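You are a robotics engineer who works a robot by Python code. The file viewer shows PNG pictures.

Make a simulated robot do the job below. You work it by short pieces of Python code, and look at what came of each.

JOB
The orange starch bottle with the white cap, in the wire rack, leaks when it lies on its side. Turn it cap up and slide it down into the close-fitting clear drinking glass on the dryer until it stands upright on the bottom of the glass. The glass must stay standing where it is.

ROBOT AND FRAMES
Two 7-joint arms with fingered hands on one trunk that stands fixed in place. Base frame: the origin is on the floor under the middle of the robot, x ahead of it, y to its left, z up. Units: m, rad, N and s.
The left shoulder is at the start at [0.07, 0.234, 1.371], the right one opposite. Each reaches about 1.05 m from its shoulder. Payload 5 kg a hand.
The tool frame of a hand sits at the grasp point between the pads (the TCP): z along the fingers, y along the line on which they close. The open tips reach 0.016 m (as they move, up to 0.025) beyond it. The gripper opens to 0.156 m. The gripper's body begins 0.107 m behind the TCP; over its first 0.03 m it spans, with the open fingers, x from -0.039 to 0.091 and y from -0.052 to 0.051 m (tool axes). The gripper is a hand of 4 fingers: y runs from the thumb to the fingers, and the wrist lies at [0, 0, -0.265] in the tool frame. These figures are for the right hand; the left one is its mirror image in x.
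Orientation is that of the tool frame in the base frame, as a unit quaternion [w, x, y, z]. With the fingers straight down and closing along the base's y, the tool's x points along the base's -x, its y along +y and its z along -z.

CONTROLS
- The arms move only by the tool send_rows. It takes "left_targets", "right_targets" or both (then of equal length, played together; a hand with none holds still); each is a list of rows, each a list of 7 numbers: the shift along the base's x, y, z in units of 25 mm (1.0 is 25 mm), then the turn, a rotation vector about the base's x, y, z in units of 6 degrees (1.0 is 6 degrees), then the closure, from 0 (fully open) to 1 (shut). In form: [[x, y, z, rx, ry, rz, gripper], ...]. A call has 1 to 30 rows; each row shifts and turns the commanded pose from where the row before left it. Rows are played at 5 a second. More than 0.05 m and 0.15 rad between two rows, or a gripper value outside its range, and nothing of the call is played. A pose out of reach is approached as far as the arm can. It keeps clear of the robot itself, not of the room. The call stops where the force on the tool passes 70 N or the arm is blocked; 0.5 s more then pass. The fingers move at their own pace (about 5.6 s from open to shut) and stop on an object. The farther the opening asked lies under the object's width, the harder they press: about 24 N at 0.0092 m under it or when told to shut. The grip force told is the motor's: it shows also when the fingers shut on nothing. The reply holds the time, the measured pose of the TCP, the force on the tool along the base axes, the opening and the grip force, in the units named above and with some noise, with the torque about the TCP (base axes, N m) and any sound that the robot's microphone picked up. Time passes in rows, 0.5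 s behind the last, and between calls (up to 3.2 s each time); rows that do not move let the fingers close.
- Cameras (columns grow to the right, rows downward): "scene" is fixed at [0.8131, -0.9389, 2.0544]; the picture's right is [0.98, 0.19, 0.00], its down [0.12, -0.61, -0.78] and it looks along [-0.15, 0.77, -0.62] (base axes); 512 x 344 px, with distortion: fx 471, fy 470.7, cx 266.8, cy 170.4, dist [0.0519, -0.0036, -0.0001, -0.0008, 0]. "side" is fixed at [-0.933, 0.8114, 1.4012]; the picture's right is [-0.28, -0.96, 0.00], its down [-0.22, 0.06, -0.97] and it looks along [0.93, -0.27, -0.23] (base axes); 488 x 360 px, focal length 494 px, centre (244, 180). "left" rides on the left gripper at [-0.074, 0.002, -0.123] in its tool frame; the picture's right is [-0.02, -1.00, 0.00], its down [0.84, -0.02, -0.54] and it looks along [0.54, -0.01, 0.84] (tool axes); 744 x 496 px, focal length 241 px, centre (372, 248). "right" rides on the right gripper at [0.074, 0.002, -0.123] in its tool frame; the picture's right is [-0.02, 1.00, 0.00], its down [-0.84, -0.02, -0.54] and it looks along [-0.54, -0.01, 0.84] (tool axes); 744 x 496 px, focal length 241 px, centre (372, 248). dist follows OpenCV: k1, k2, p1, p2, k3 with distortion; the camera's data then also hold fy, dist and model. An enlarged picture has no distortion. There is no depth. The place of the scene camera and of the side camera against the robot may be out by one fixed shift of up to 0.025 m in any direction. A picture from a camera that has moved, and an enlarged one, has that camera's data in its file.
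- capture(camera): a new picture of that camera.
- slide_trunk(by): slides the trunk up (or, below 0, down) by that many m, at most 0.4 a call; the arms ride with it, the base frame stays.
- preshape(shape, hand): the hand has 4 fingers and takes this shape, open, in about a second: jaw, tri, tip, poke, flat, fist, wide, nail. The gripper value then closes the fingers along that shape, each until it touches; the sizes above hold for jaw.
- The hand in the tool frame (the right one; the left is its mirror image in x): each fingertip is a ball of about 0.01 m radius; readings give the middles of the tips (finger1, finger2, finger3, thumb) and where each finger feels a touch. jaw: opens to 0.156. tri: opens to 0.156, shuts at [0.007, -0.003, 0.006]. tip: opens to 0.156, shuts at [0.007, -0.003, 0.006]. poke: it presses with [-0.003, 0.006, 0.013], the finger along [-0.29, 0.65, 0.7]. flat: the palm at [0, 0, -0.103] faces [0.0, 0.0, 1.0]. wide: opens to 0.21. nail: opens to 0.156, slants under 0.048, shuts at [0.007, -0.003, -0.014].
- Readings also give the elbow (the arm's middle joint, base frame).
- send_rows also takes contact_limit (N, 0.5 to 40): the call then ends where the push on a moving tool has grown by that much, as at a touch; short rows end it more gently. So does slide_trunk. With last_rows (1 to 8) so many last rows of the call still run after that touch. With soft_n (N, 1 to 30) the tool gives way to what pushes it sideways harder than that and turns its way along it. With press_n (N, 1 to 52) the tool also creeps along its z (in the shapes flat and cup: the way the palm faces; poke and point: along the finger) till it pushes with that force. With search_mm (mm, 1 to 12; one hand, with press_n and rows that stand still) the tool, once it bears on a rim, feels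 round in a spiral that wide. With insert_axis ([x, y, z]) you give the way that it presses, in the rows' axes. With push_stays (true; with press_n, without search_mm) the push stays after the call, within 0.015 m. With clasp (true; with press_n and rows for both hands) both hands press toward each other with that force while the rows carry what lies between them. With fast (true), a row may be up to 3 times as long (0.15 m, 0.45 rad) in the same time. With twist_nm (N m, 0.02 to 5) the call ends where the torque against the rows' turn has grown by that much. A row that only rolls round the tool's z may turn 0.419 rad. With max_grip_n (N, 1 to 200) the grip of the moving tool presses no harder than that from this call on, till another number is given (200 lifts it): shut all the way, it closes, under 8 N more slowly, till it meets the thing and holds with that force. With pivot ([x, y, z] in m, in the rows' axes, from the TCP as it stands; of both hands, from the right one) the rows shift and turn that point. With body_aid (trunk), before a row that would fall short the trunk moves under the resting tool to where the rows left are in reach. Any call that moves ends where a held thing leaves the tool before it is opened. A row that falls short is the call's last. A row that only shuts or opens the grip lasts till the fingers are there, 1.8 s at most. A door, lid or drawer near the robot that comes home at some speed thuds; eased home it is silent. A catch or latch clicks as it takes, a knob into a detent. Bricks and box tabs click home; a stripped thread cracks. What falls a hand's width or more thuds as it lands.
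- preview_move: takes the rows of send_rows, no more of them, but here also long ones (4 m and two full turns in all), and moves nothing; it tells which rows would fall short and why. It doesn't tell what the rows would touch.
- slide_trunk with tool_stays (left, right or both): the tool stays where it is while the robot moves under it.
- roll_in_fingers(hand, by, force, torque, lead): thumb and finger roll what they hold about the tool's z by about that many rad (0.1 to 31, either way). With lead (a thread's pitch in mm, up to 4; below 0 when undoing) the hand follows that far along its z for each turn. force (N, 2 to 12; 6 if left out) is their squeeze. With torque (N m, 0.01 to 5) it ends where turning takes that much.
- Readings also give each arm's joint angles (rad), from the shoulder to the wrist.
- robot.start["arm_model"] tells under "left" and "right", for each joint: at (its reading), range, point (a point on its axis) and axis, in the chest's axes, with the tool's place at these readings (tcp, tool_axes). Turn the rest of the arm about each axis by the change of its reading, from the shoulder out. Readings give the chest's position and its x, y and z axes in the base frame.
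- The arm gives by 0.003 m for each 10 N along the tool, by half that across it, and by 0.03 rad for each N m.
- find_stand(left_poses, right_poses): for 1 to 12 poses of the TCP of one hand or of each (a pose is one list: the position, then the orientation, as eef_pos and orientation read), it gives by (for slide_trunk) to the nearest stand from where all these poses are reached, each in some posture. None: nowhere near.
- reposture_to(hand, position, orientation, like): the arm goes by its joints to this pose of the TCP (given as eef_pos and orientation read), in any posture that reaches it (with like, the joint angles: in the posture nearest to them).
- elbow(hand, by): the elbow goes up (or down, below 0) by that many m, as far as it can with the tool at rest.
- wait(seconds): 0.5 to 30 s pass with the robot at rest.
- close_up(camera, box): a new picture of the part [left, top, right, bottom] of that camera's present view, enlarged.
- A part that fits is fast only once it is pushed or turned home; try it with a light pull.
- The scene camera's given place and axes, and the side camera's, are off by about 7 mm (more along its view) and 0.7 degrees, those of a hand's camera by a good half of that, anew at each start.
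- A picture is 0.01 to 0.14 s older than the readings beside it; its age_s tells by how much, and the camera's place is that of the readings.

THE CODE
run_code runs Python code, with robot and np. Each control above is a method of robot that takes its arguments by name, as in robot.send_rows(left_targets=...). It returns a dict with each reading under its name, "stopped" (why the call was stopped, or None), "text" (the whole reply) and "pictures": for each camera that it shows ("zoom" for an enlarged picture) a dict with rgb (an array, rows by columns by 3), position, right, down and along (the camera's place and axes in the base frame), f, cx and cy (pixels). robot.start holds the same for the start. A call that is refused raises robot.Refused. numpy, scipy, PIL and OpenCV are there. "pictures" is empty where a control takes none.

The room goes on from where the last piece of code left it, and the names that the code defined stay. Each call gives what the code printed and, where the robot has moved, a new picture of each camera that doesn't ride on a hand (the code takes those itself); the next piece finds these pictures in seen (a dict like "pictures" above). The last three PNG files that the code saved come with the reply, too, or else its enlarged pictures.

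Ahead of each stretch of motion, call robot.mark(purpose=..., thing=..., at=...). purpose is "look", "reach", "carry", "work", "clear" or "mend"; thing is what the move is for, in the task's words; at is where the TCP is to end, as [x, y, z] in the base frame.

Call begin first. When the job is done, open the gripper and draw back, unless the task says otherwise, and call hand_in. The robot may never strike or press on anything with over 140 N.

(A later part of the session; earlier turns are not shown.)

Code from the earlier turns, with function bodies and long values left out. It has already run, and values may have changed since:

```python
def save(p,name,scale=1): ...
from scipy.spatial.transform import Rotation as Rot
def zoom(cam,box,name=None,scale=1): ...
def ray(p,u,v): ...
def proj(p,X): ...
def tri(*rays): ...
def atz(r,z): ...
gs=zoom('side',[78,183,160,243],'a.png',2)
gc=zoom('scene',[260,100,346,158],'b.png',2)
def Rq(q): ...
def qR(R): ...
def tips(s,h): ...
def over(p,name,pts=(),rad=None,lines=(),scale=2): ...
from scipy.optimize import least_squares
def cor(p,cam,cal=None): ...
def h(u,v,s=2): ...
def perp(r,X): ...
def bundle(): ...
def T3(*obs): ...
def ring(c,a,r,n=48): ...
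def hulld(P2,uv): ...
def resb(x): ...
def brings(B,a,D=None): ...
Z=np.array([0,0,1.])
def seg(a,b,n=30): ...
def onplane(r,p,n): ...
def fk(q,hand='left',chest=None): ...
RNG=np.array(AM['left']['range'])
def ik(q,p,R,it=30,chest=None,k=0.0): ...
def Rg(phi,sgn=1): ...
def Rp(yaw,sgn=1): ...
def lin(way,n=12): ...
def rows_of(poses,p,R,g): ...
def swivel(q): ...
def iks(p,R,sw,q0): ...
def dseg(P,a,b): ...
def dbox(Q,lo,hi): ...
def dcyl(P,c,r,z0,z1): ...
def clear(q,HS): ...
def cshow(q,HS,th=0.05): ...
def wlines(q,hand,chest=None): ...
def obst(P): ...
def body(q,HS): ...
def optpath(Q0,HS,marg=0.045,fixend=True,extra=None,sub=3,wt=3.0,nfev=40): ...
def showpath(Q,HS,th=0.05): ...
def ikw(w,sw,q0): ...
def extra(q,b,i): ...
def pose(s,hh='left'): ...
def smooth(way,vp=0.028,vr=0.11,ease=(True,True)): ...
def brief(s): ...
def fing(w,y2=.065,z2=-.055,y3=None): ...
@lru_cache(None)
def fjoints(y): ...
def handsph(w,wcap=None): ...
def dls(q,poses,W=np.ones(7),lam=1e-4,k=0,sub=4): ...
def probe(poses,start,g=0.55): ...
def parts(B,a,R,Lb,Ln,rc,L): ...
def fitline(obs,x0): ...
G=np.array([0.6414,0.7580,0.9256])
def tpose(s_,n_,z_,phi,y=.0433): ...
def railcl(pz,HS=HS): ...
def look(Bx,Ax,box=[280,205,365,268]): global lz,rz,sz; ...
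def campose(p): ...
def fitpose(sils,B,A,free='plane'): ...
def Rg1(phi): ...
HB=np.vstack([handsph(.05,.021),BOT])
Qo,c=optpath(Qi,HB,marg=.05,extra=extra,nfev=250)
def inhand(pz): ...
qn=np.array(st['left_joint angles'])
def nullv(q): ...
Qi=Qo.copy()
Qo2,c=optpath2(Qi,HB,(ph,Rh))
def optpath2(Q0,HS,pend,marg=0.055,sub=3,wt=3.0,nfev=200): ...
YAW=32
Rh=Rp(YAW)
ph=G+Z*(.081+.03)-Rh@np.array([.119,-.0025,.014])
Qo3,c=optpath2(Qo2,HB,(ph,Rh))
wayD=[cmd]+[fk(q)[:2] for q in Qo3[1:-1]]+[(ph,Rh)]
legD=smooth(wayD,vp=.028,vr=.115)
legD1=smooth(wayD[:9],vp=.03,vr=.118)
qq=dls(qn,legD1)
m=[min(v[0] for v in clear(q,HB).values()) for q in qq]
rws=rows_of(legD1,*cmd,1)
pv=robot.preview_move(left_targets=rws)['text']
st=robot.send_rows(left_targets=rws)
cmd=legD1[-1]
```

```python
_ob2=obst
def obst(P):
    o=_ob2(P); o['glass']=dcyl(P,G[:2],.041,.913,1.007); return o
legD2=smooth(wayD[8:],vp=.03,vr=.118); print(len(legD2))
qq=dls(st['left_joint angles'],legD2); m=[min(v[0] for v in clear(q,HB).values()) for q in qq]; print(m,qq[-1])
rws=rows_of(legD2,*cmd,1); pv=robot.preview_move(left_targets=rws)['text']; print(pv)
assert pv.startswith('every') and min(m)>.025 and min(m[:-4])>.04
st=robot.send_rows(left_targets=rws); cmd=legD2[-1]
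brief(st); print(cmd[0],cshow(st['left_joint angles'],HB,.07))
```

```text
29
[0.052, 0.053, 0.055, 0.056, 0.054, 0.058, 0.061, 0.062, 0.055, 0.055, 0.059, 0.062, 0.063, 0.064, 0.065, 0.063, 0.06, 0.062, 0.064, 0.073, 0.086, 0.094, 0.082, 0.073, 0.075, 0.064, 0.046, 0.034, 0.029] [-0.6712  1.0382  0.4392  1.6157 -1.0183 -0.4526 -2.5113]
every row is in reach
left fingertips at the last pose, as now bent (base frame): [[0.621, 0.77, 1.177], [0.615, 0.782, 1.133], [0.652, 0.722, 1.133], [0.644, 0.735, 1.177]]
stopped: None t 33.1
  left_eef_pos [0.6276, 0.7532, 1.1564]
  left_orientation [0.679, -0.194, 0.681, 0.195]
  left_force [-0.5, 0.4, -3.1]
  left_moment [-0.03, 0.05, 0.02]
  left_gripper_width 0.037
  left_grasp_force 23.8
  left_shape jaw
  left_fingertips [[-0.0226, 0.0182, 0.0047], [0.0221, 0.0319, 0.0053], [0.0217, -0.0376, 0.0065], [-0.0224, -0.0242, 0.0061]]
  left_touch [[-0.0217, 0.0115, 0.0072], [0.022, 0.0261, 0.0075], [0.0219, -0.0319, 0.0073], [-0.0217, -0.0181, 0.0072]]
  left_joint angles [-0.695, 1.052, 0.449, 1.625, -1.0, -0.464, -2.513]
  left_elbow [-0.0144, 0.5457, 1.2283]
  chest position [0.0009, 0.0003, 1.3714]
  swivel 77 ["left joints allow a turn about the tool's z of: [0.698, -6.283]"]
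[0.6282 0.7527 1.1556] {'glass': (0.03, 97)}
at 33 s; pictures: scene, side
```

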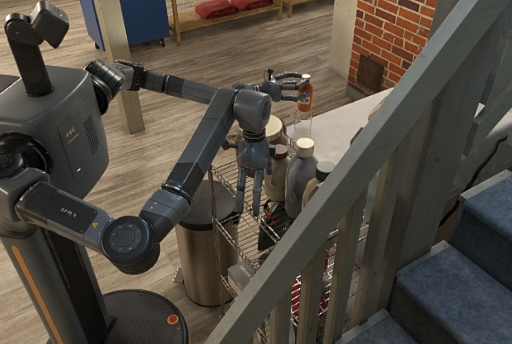

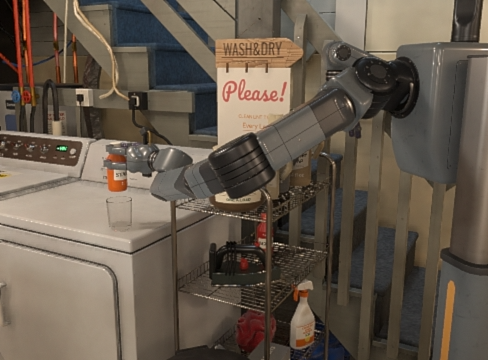

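```python
def look2(Bx=None,Ax=None):
    global lz,sz,cz
    Ls=[] if Bx is None else brings(Bx,Ax)+[ring(G+Z*.081,Z,.04),ring(G,Z,.032)]
    sz=zoom('side',[55,142,180,234]); im1=over(cor(sz,'side'),'a.png',lines=Ls,scale=3)
    cz=zoom('scene',[245,68,362,146]); im2=over(cor(cz,'scene'),'b.png',lines=Ls,scale=3)
    lz=zoom('left',[147,130,597,430]); over(cor(lz,'left'),'c.png',lines=Ls,scale=1.5)
look2()
```

```text
at 33 s; pictures: a.png, b.png, c.png
```

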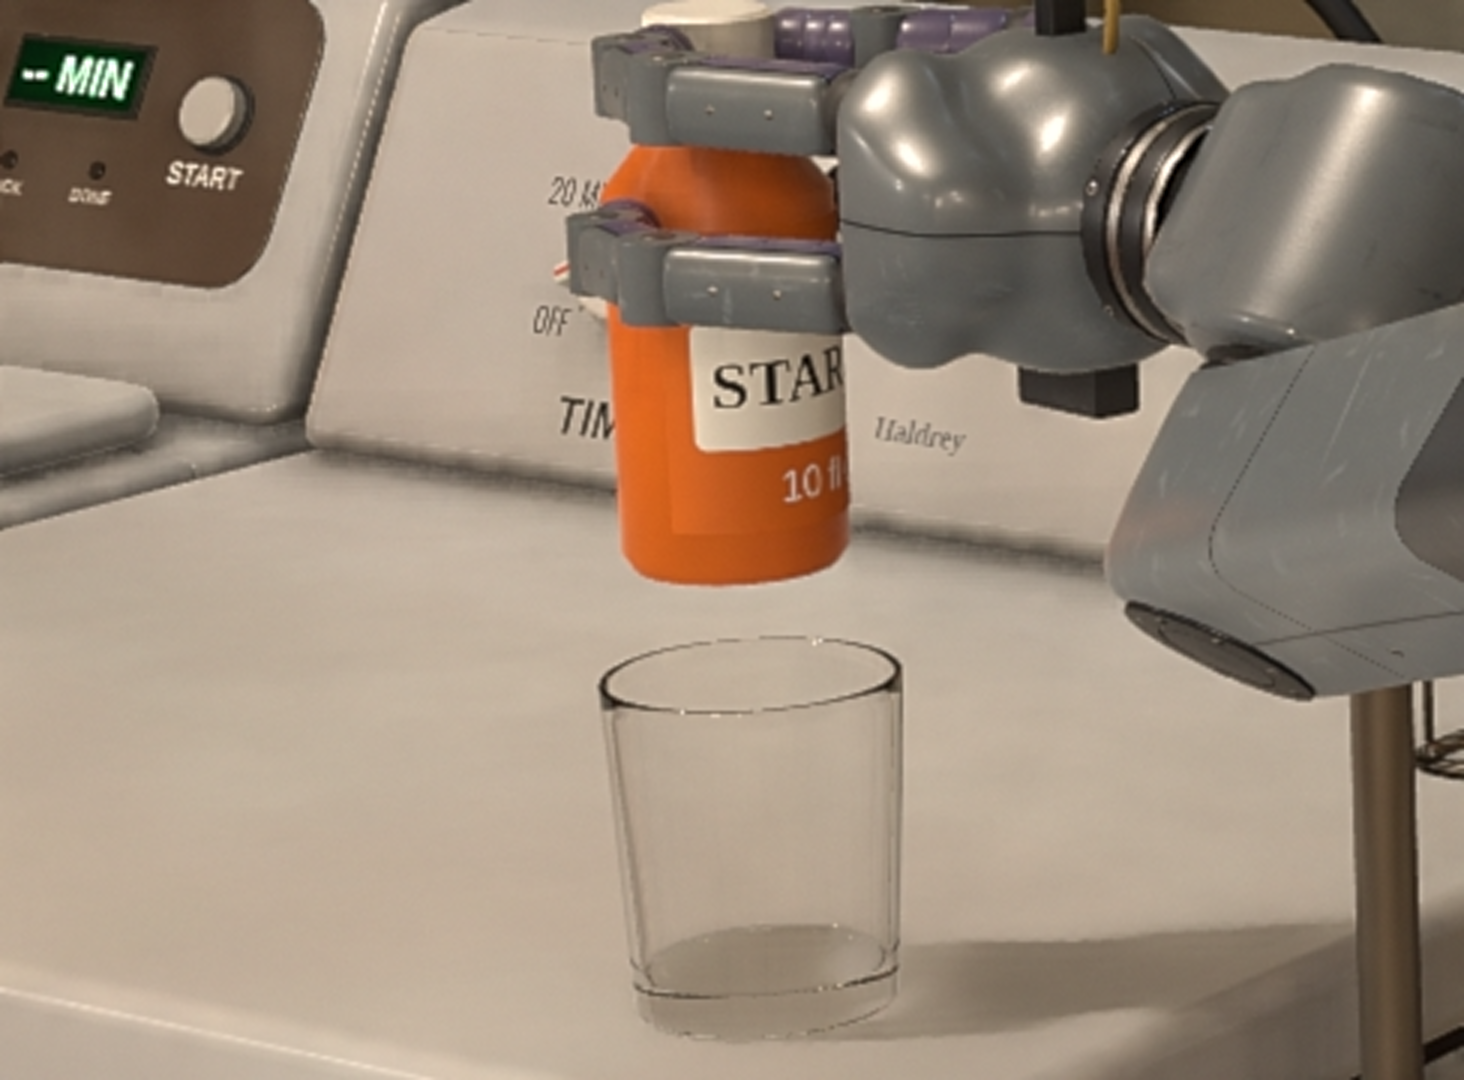

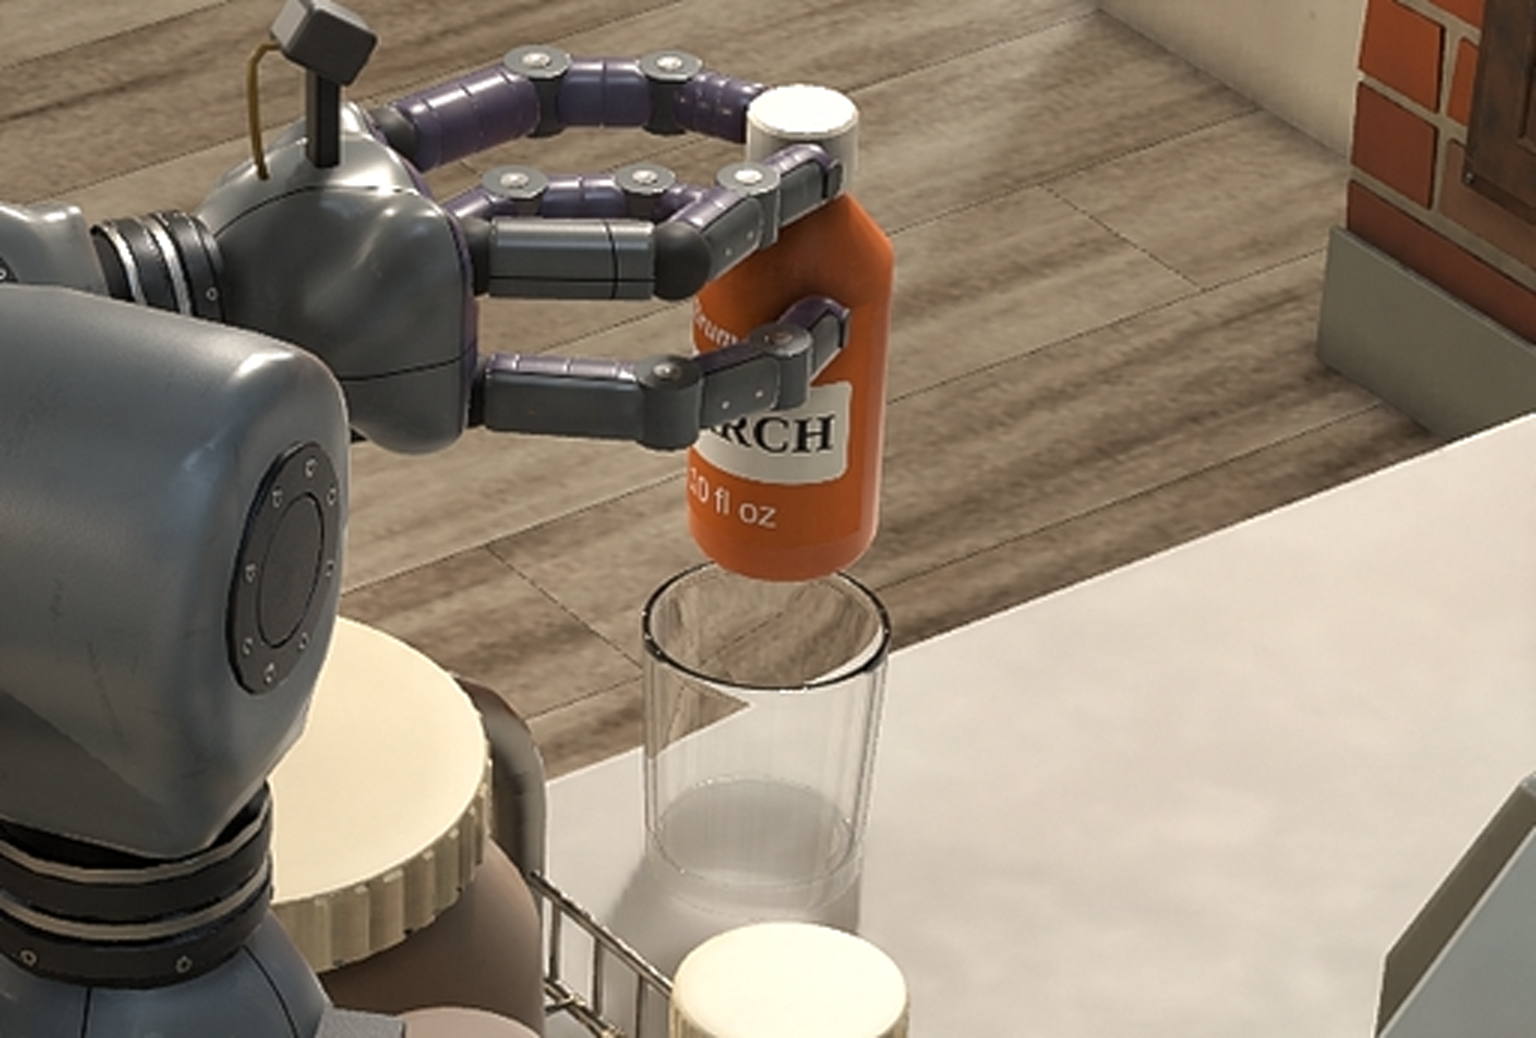

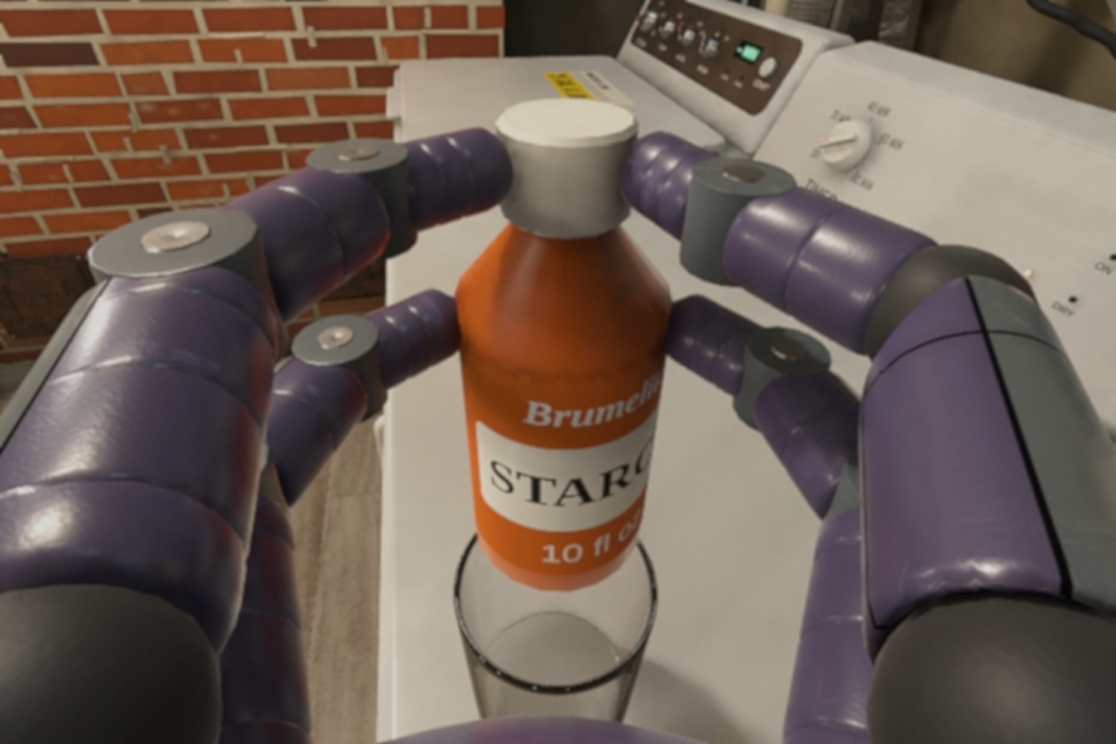

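```python
from scipy.ndimage import map_coordinates
def snap(p,pts,ctr,w=4):
    # sub-pixel orange edge, searched along the given directions
    im=p['rgb'].astype(float); f=im[...,0]-im[...,2]; out=[]
    for u,d in zip(pts,ctr):
        d=np.array(d,float); d/=np.linalg.norm(d); t=np.linspace(-w,w,81); xy=np.array(u)+t[:,None]*d
        v=map_coordinates(f,[xy[:,1]-.5,xy[:,0]-.5],order=1); th=(v[:10].mean()+v[-10:].mean())/2
        out.append(xy[np.argmin(np.abs(v-th))])
    return np.array(out)
us=snap(sz,np.array([(610,340),(613,380),(617,460),(620,520),(847,445),(849,510),(680,583),(730,585),(790,579),(616,172)])/3,[(1,0)]*6+[(0,1)]*3+[(1,.6)])
uc=snap(cz,np.array([(893,280),(890,330),(887,380),(884,430),(881,480),(689,520),(740,574),(785,582),(830,573),(868,216)])/3,[(1,0)]*6+[(0,1)]*3+[(1,-.8)],3)
print(us*3,uc*3)
ss_=(cor(sz,'side'),us,np.array([(642,20),(773,25)])/3)
sc_=(cor(cz,'scene'),uc,np.array([(747,118),(746,150),(859,118),(857,160),(803,84)])/3)
Bh,Ah=inhand(cmd)
Bf,Af,x,sd_=fitpose([ss_,sc_],Bh,Ah,'all'); print('bottle',Bf,Af,sd_)
def fitcirc(obs,x0):
    def r(x):
        out=[]
        for p,u in obs:
            k=((x[:3]-p['position'])@p['along'])/p['f']*1000
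            out.append(hulld(proj(p,ring(x[:3],Z,x[3],96)),u)*k)
        return np.concatenate(out)
    s=least_squares(r,x0,x_scale=.01,diff_step=1e-5); return s.x,s.fun.std()
rim=fitcirc([(cor(gs,'side'),np.array([(335,213),(644,191),(440,239),(540,234),(520,160),(420,168),(370,233),(620,215)])/2),(cor(gc,'scene'),np.array([(403,180),(630,180),(516,117),(520,240),(440,133),(595,135),(440,223),(600,221)])/2)],[*G[:2],1.006,.04]); print('rim',rim)
rim2=fitcirc([(cor(sz,'side'),np.array([(599,690),(903,667),(700,715),(800,709),(780,636),(680,643)])/3),(cor(cz,'scene'),np.array([(641,625),(892,628),(770,692),(690,675),(850,675),(690,567),(850,572)])/3)],[*G[:2],1.006,.04]); print('rim',rim2)
print('offset',Bf-rim[0][:3])
# the hand camera's own view of the offset
lc=cor(lz,'left')
for z_ in (1.0064,):
    Pr=np.array([atz(ray(lc,*h(*u,1.5)),z_) for u in ((453,595),(658,595),(555,694),(468,545),(643,545),(490,668),(625,667))])
    s=least_squares(lambda x:np.linalg.norm(Pr[:,:2]-x[:2],axis=1)-x[2],[*G[:2],.04]); print('rim by hand cam',s.x)
sl_=(lc,np.array([(456,305),(463,380),(472,480),(479,540),(515,580),(560,590),(605,578),(640,525),(655,430),(671,310),(480,256),(645,258)])/1.5,np.array([(495,125),(637,125),(566,98),(565,238)])/1.5)
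print('bottle by hand cam',fitpose([sl_],Bh,Ah,'all'))
print('in tool',(Bf-cmd[0])@cmd[1],Af@cmd[1])
look2(Bf,Af)
```

```text
[[609.7 340. ]
 [612.4 380. ]
 [617.  460. ]
 [620.3 520. ]
 [844.9 445. ]
 [846.  510. ]
 [680.  583.6]
 [730.  584.4]
 [790.  577.5]
 [616.  172. ]] [[892.55   280.    ]
 [889.1    330.    ]
 [884.975  380.    ]
 [882.2    430.    ]
 [878.975  480.    ]
 [688.55   520.    ]
 [740.     574.    ]
 [785.     581.55  ]
 [830.     574.575 ]
 [868.8785 215.2972]]
bottle [0.6445 0.7598 1.0373] [-0.0067 -0.0009  1.    ] 0.3520068752799799
rim (array([0.6417, 0.758 , 1.0064, 0.0403]), np.float64(0.3905891579566673))
rim (array([0.6417, 0.7581, 1.0066, 0.0405]), np.float64(0.3688732612381382))
offset [0.0027 0.0018 0.0308]
rim by hand cam [0.639  0.7561 0.04  ]
bottle by hand cam (array([0.6432, 0.7585, 1.0376]), array([0.0043, 0.0113, 0.9999]), array([0.001 , 0.0005, 0.0018, 0.0113, 0.0043]), np.float64(0.45534014557613406))
in tool [ 0.1183 -0.0026  0.0176] [-1.      0.0028 -0.0062]
at 33 s; pictures: a.png, b.png, c.png
```

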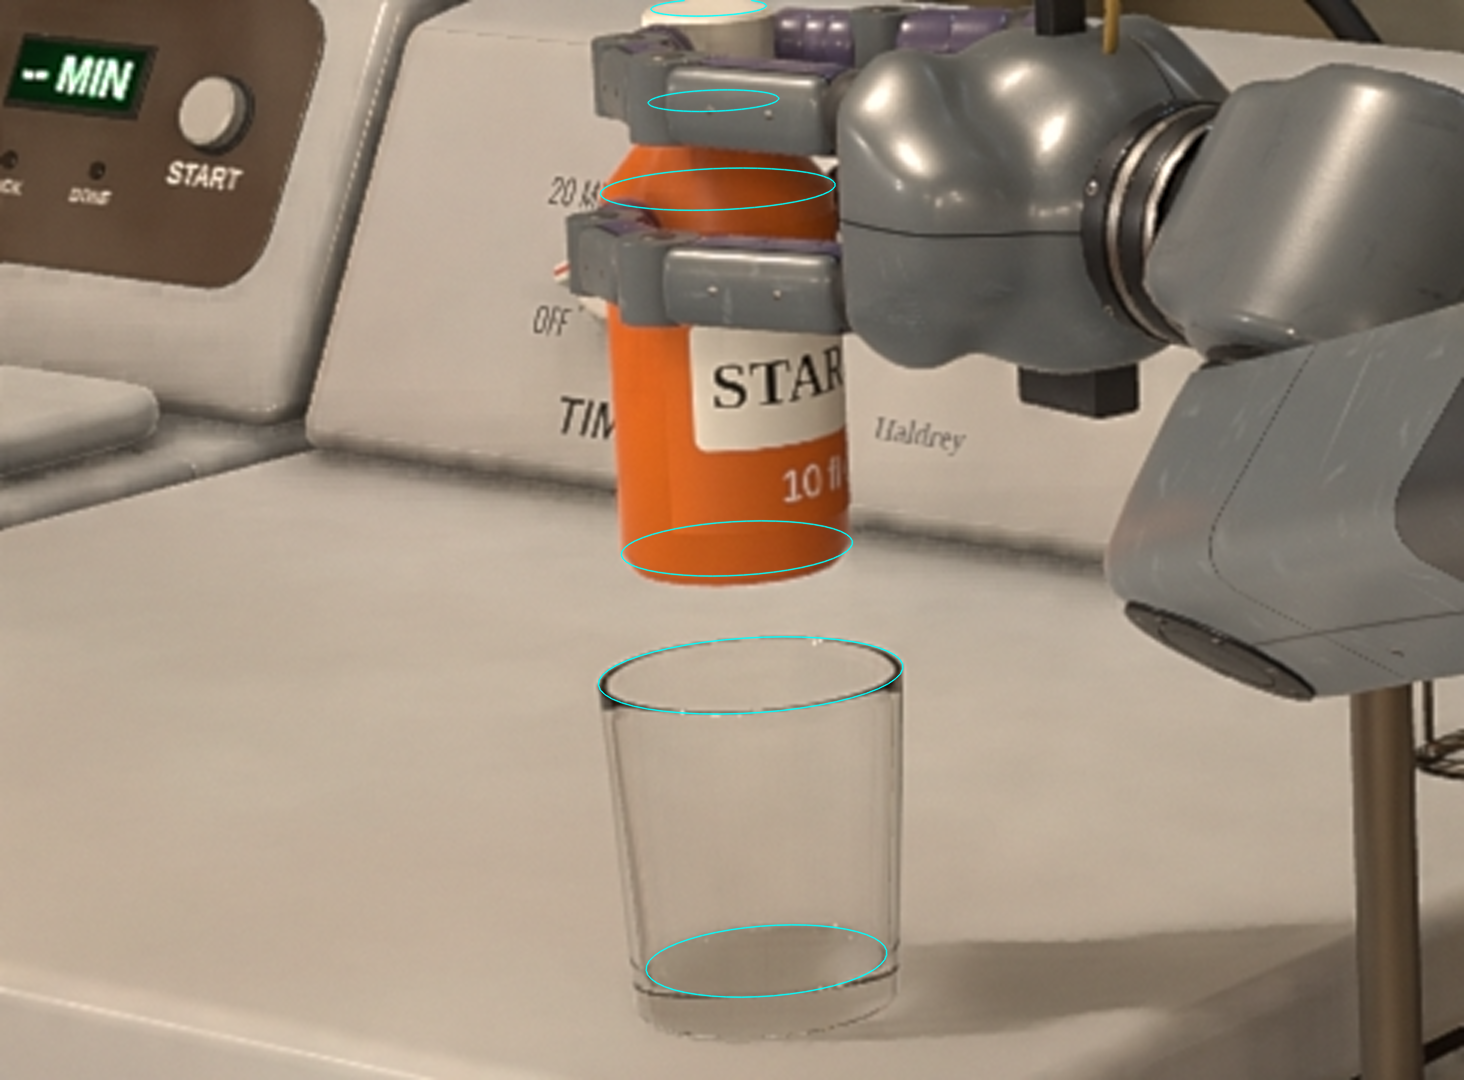

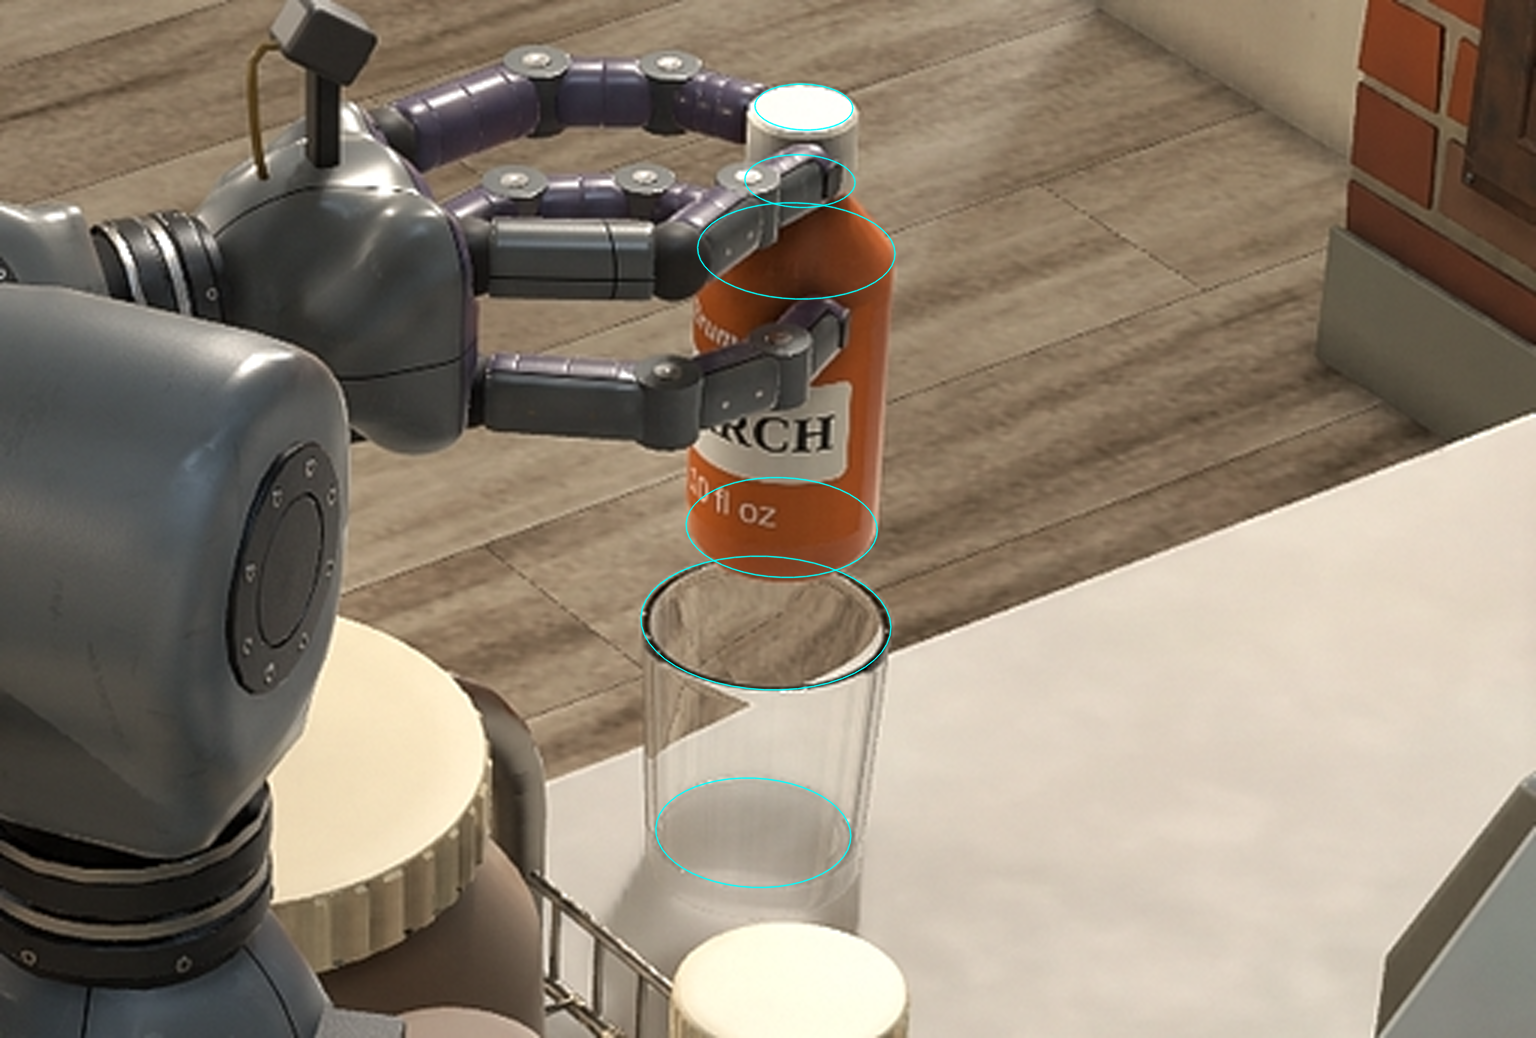

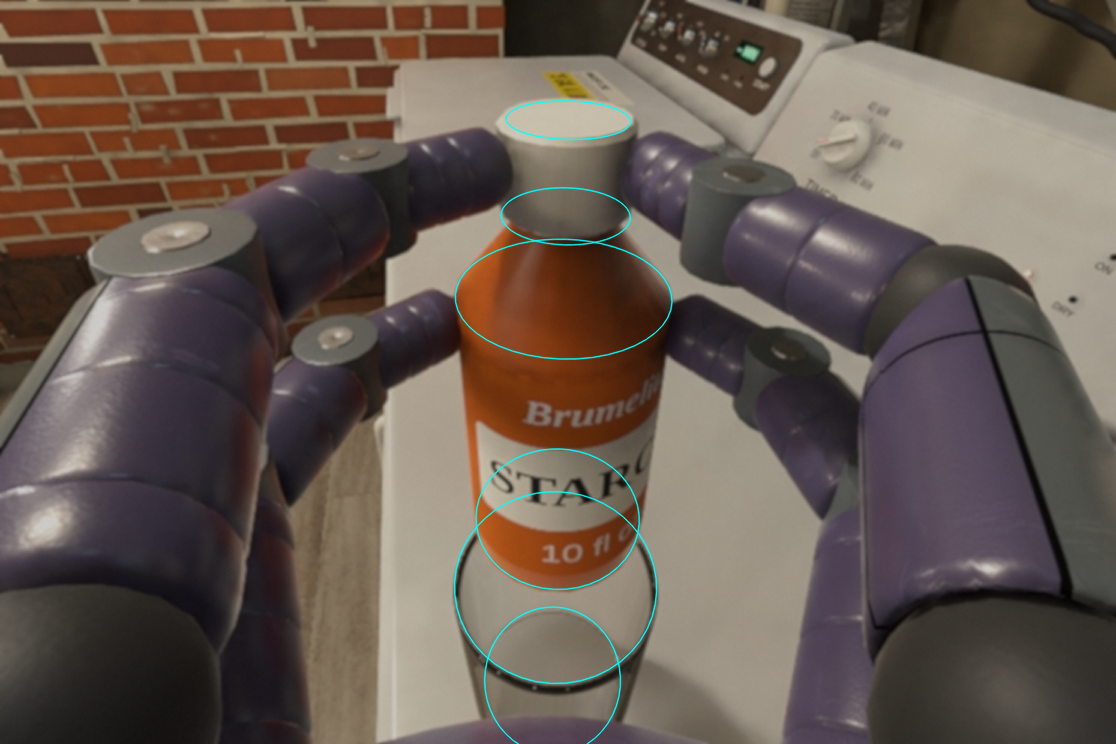

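```python
hov=cmd; dxy=np.array([-.003,-.0019,0])
ins=[(hov[0]+dxy*f_-Z*d_,hov[1]) for f_,d_ in ((.4,.006),(.8,.014),(1,.024),(1,.035),(1,.046),(1,.057),(1,.068),(1,.079),(1,.09))]
qq=dls(st['left_joint angles'],ins+[(hov[0]+dxy-Z*.115,hov[1])]); c_=cshow(qq[-1],handsph(.05,.021),.08); print(qq[-1],c_)
assert all(v[0]>.025 for k,v in c_.items() if k!='glass')
robot.mark(purpose='carry',thing='orange starch bottle into the drinking glass',at=[float(v) for v in hov[0]+dxy-Z*.112])
st=robot.send_rows(left_targets=rows_of(ins,*cmd,1),contact_limit=3); cmd=ins[-1]
brief(st); print(cmd[0])
look2(Bf+dxy-Z*.09,Af)
```

```text
[-0.4876  1.0105  0.1594  1.3922 -1.399  -0.522  -2.1341] {'top': (0.065, 67), 'hoop': (0.053, 38), 'dryer': (0.072, 37), 'glass': (0.002, 75)}
stopped: None t 37.1
  left_eef_pos [0.6245, 0.7506, 1.0652]
  left_orientation [0.678, -0.196, 0.681, 0.196]
  left_force [-0.5, -0.1, -2.9]
  left_moment [-0.01, 0.05, -0.01]
  left_gripper_width 0.0366
  left_grasp_force 23.5
  left_shape jaw
  left_fingertips [[-0.0215, 0.0182, 0.0043], [0.0221, 0.0319, 0.0053], [0.0217, -0.0376, 0.0065], [-0.0224, -0.0242, 0.0061]]
  left_touch [[-0.0215, 0.0121, 0.0072], [0.0227, 0.026, 0.0068], [0.022, -0.0324, 0.0079], [-0.0225, -0.018, 0.0083]]
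  left_joint angles [-0.538, 0.997, 0.241, 1.459, -1.326, -0.492, -2.232]
  left_elbow [0.0001, 0.5338, 1.1947]
  chest position [0.0009, -0.0011, 1.3722]
  swivel 78 ["left joints allow a turn about the tool's z of: [1.047, -5.236]"]
[0.6252 0.7508 1.0656]
at 37 s; pictures: scene, side, a.png, b.png, c.png
```

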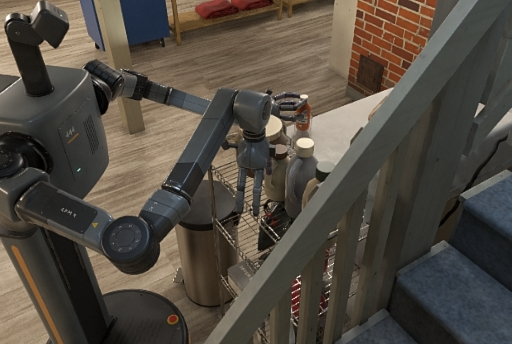

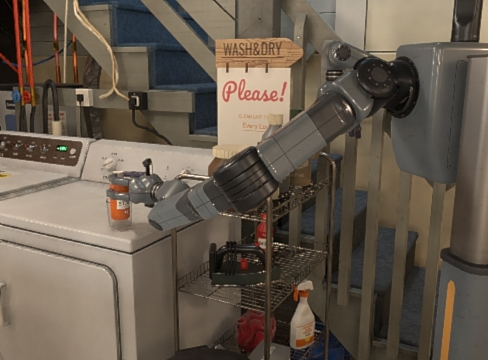

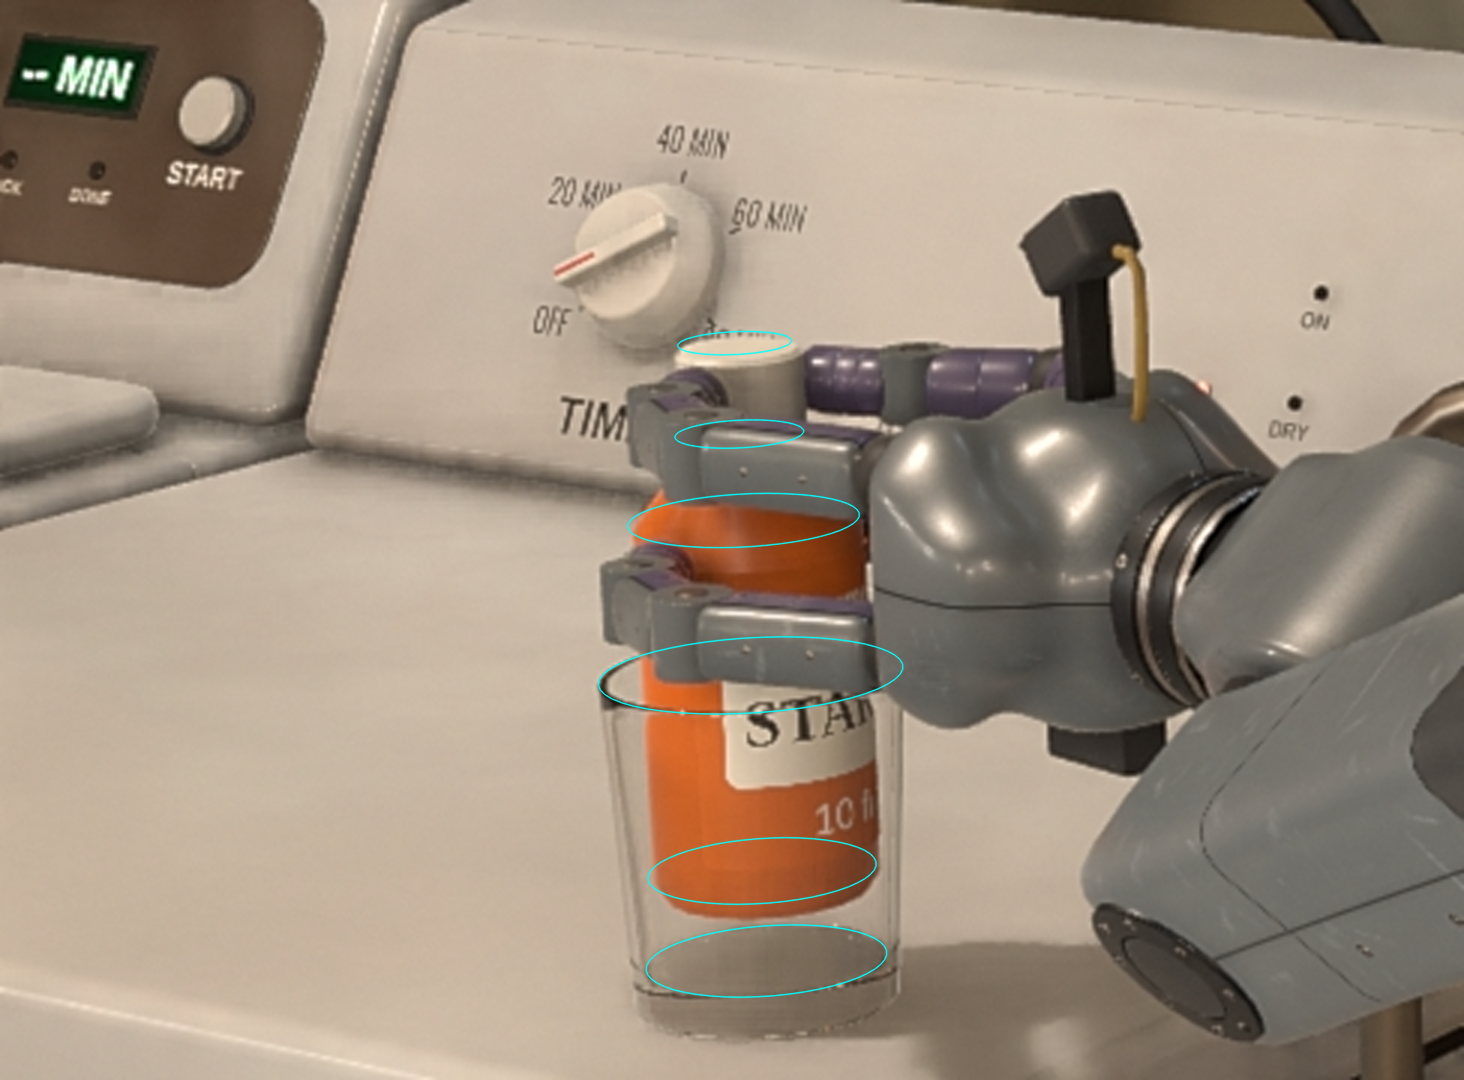

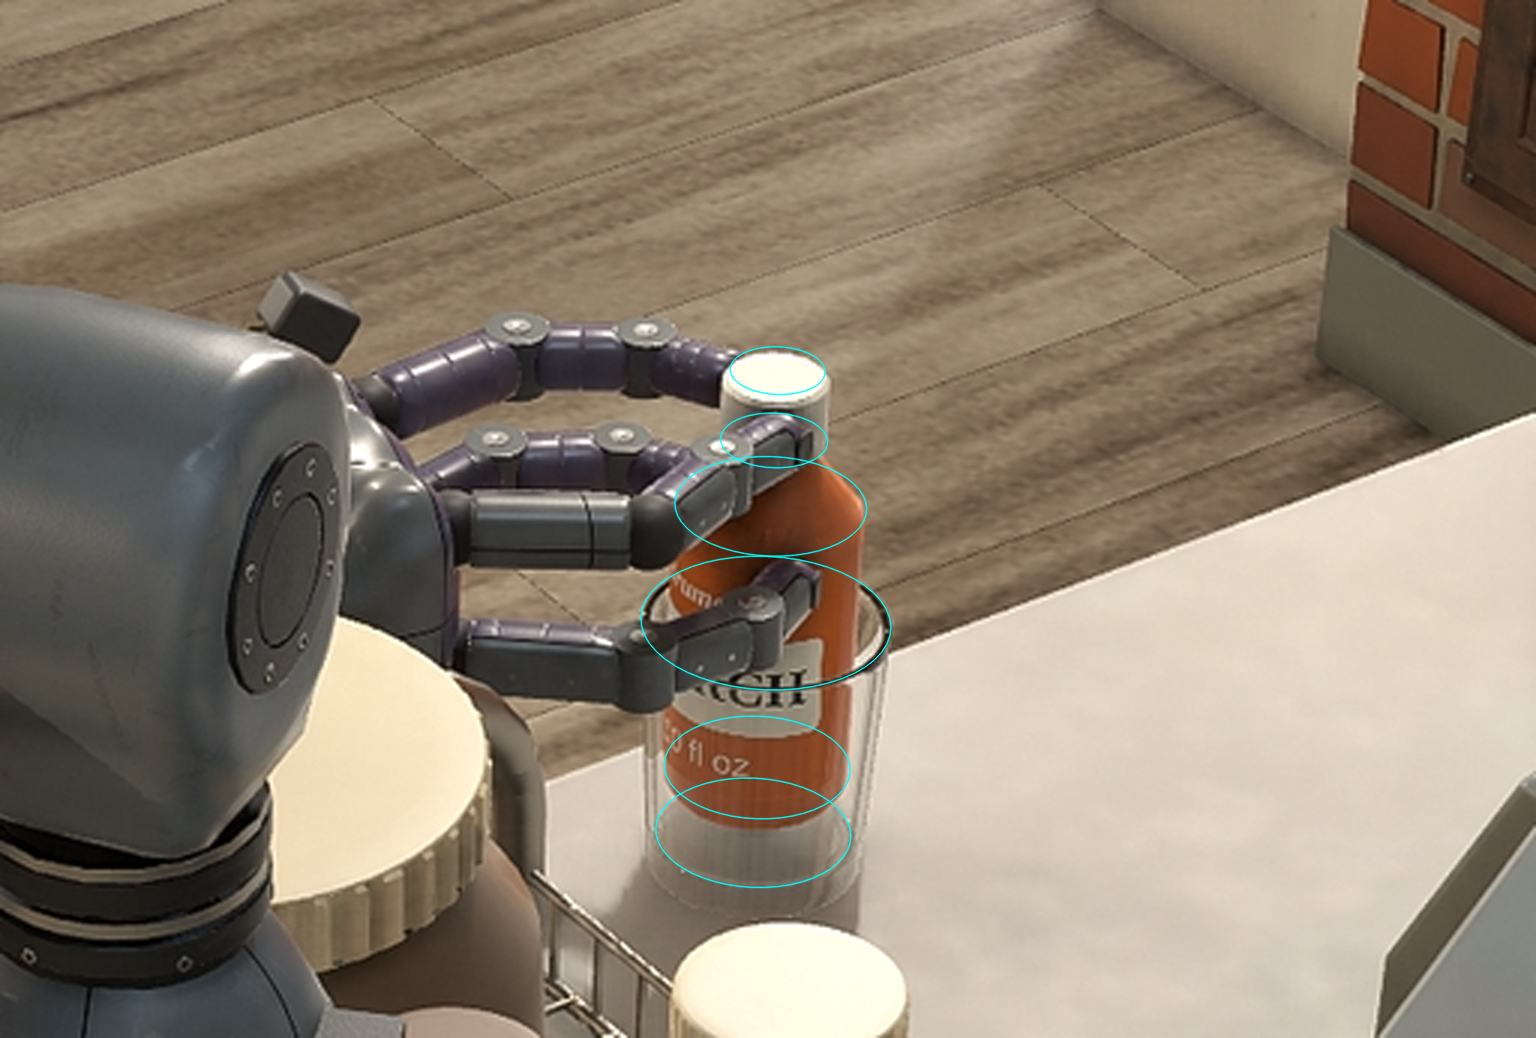

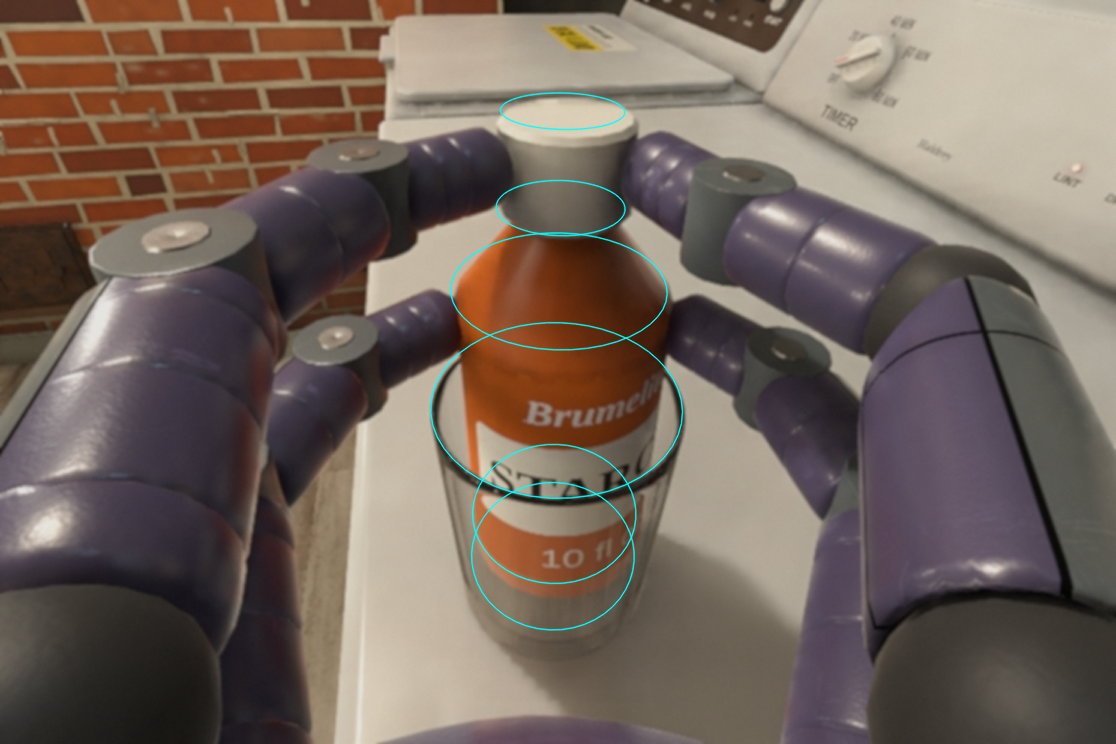

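```python
steps=[.006,.006,.004,.002]+[.0012]*6
rws=[[0,(.0004/.025 if i<2 else 0),-d_/.025,0,0,0,1] for i,d_ in enumerate(steps)]
st=robot.send_rows(left_targets=rws,contact_limit=2.5)
brief(st)
look2()
```

```text
stopped: stopped in row 10 (left hand): the force on the tool changed by as much as was asked; the commanded pose now lies on the row's line, as far along as the tool got t 39.7
  left_eef_pos [0.6251, 0.7505, 1.0437]
  left_orientation [0.678, -0.195, 0.681, 0.195]
  left_force [0.4, -0.4, -1.1]
  left_moment [0.04, 0.03, 0.01]
  left_gripper_width 0.0366
  left_grasp_force 23.7
  left_shape jaw
  left_fingertips [[-0.0215, 0.0182, 0.0043], [0.0221, 0.0319, 0.0053], [0.0217, -0.0376, 0.0065], [-0.0224, -0.0242, 0.0061]]
  left_touch [[-0.0221, 0.0113, 0.0067], [0.0221, 0.026, 0.0072], [0.022, -0.0317, 0.0084], [-0.0223, -0.018, 0.0084]]
  left_joint angles [-0.497, 0.997, 0.185, 1.412, -1.388, -0.508, -2.166]
  left_elbow [0.0105, 0.5331, 1.195]
  chest position [0.0005, -0.0015, 1.3722]
  swivel 79 ["left joints allow a turn about the tool's z of: [1.745, -5.061]", "stopped in row 10 (left hand): the force on the tool changed by as much as was asked; the commanded pose now lies on the row's line, as far along as the tool got"]
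at 40 s; pictures: scene, side, a.png, b.png, c.png
```

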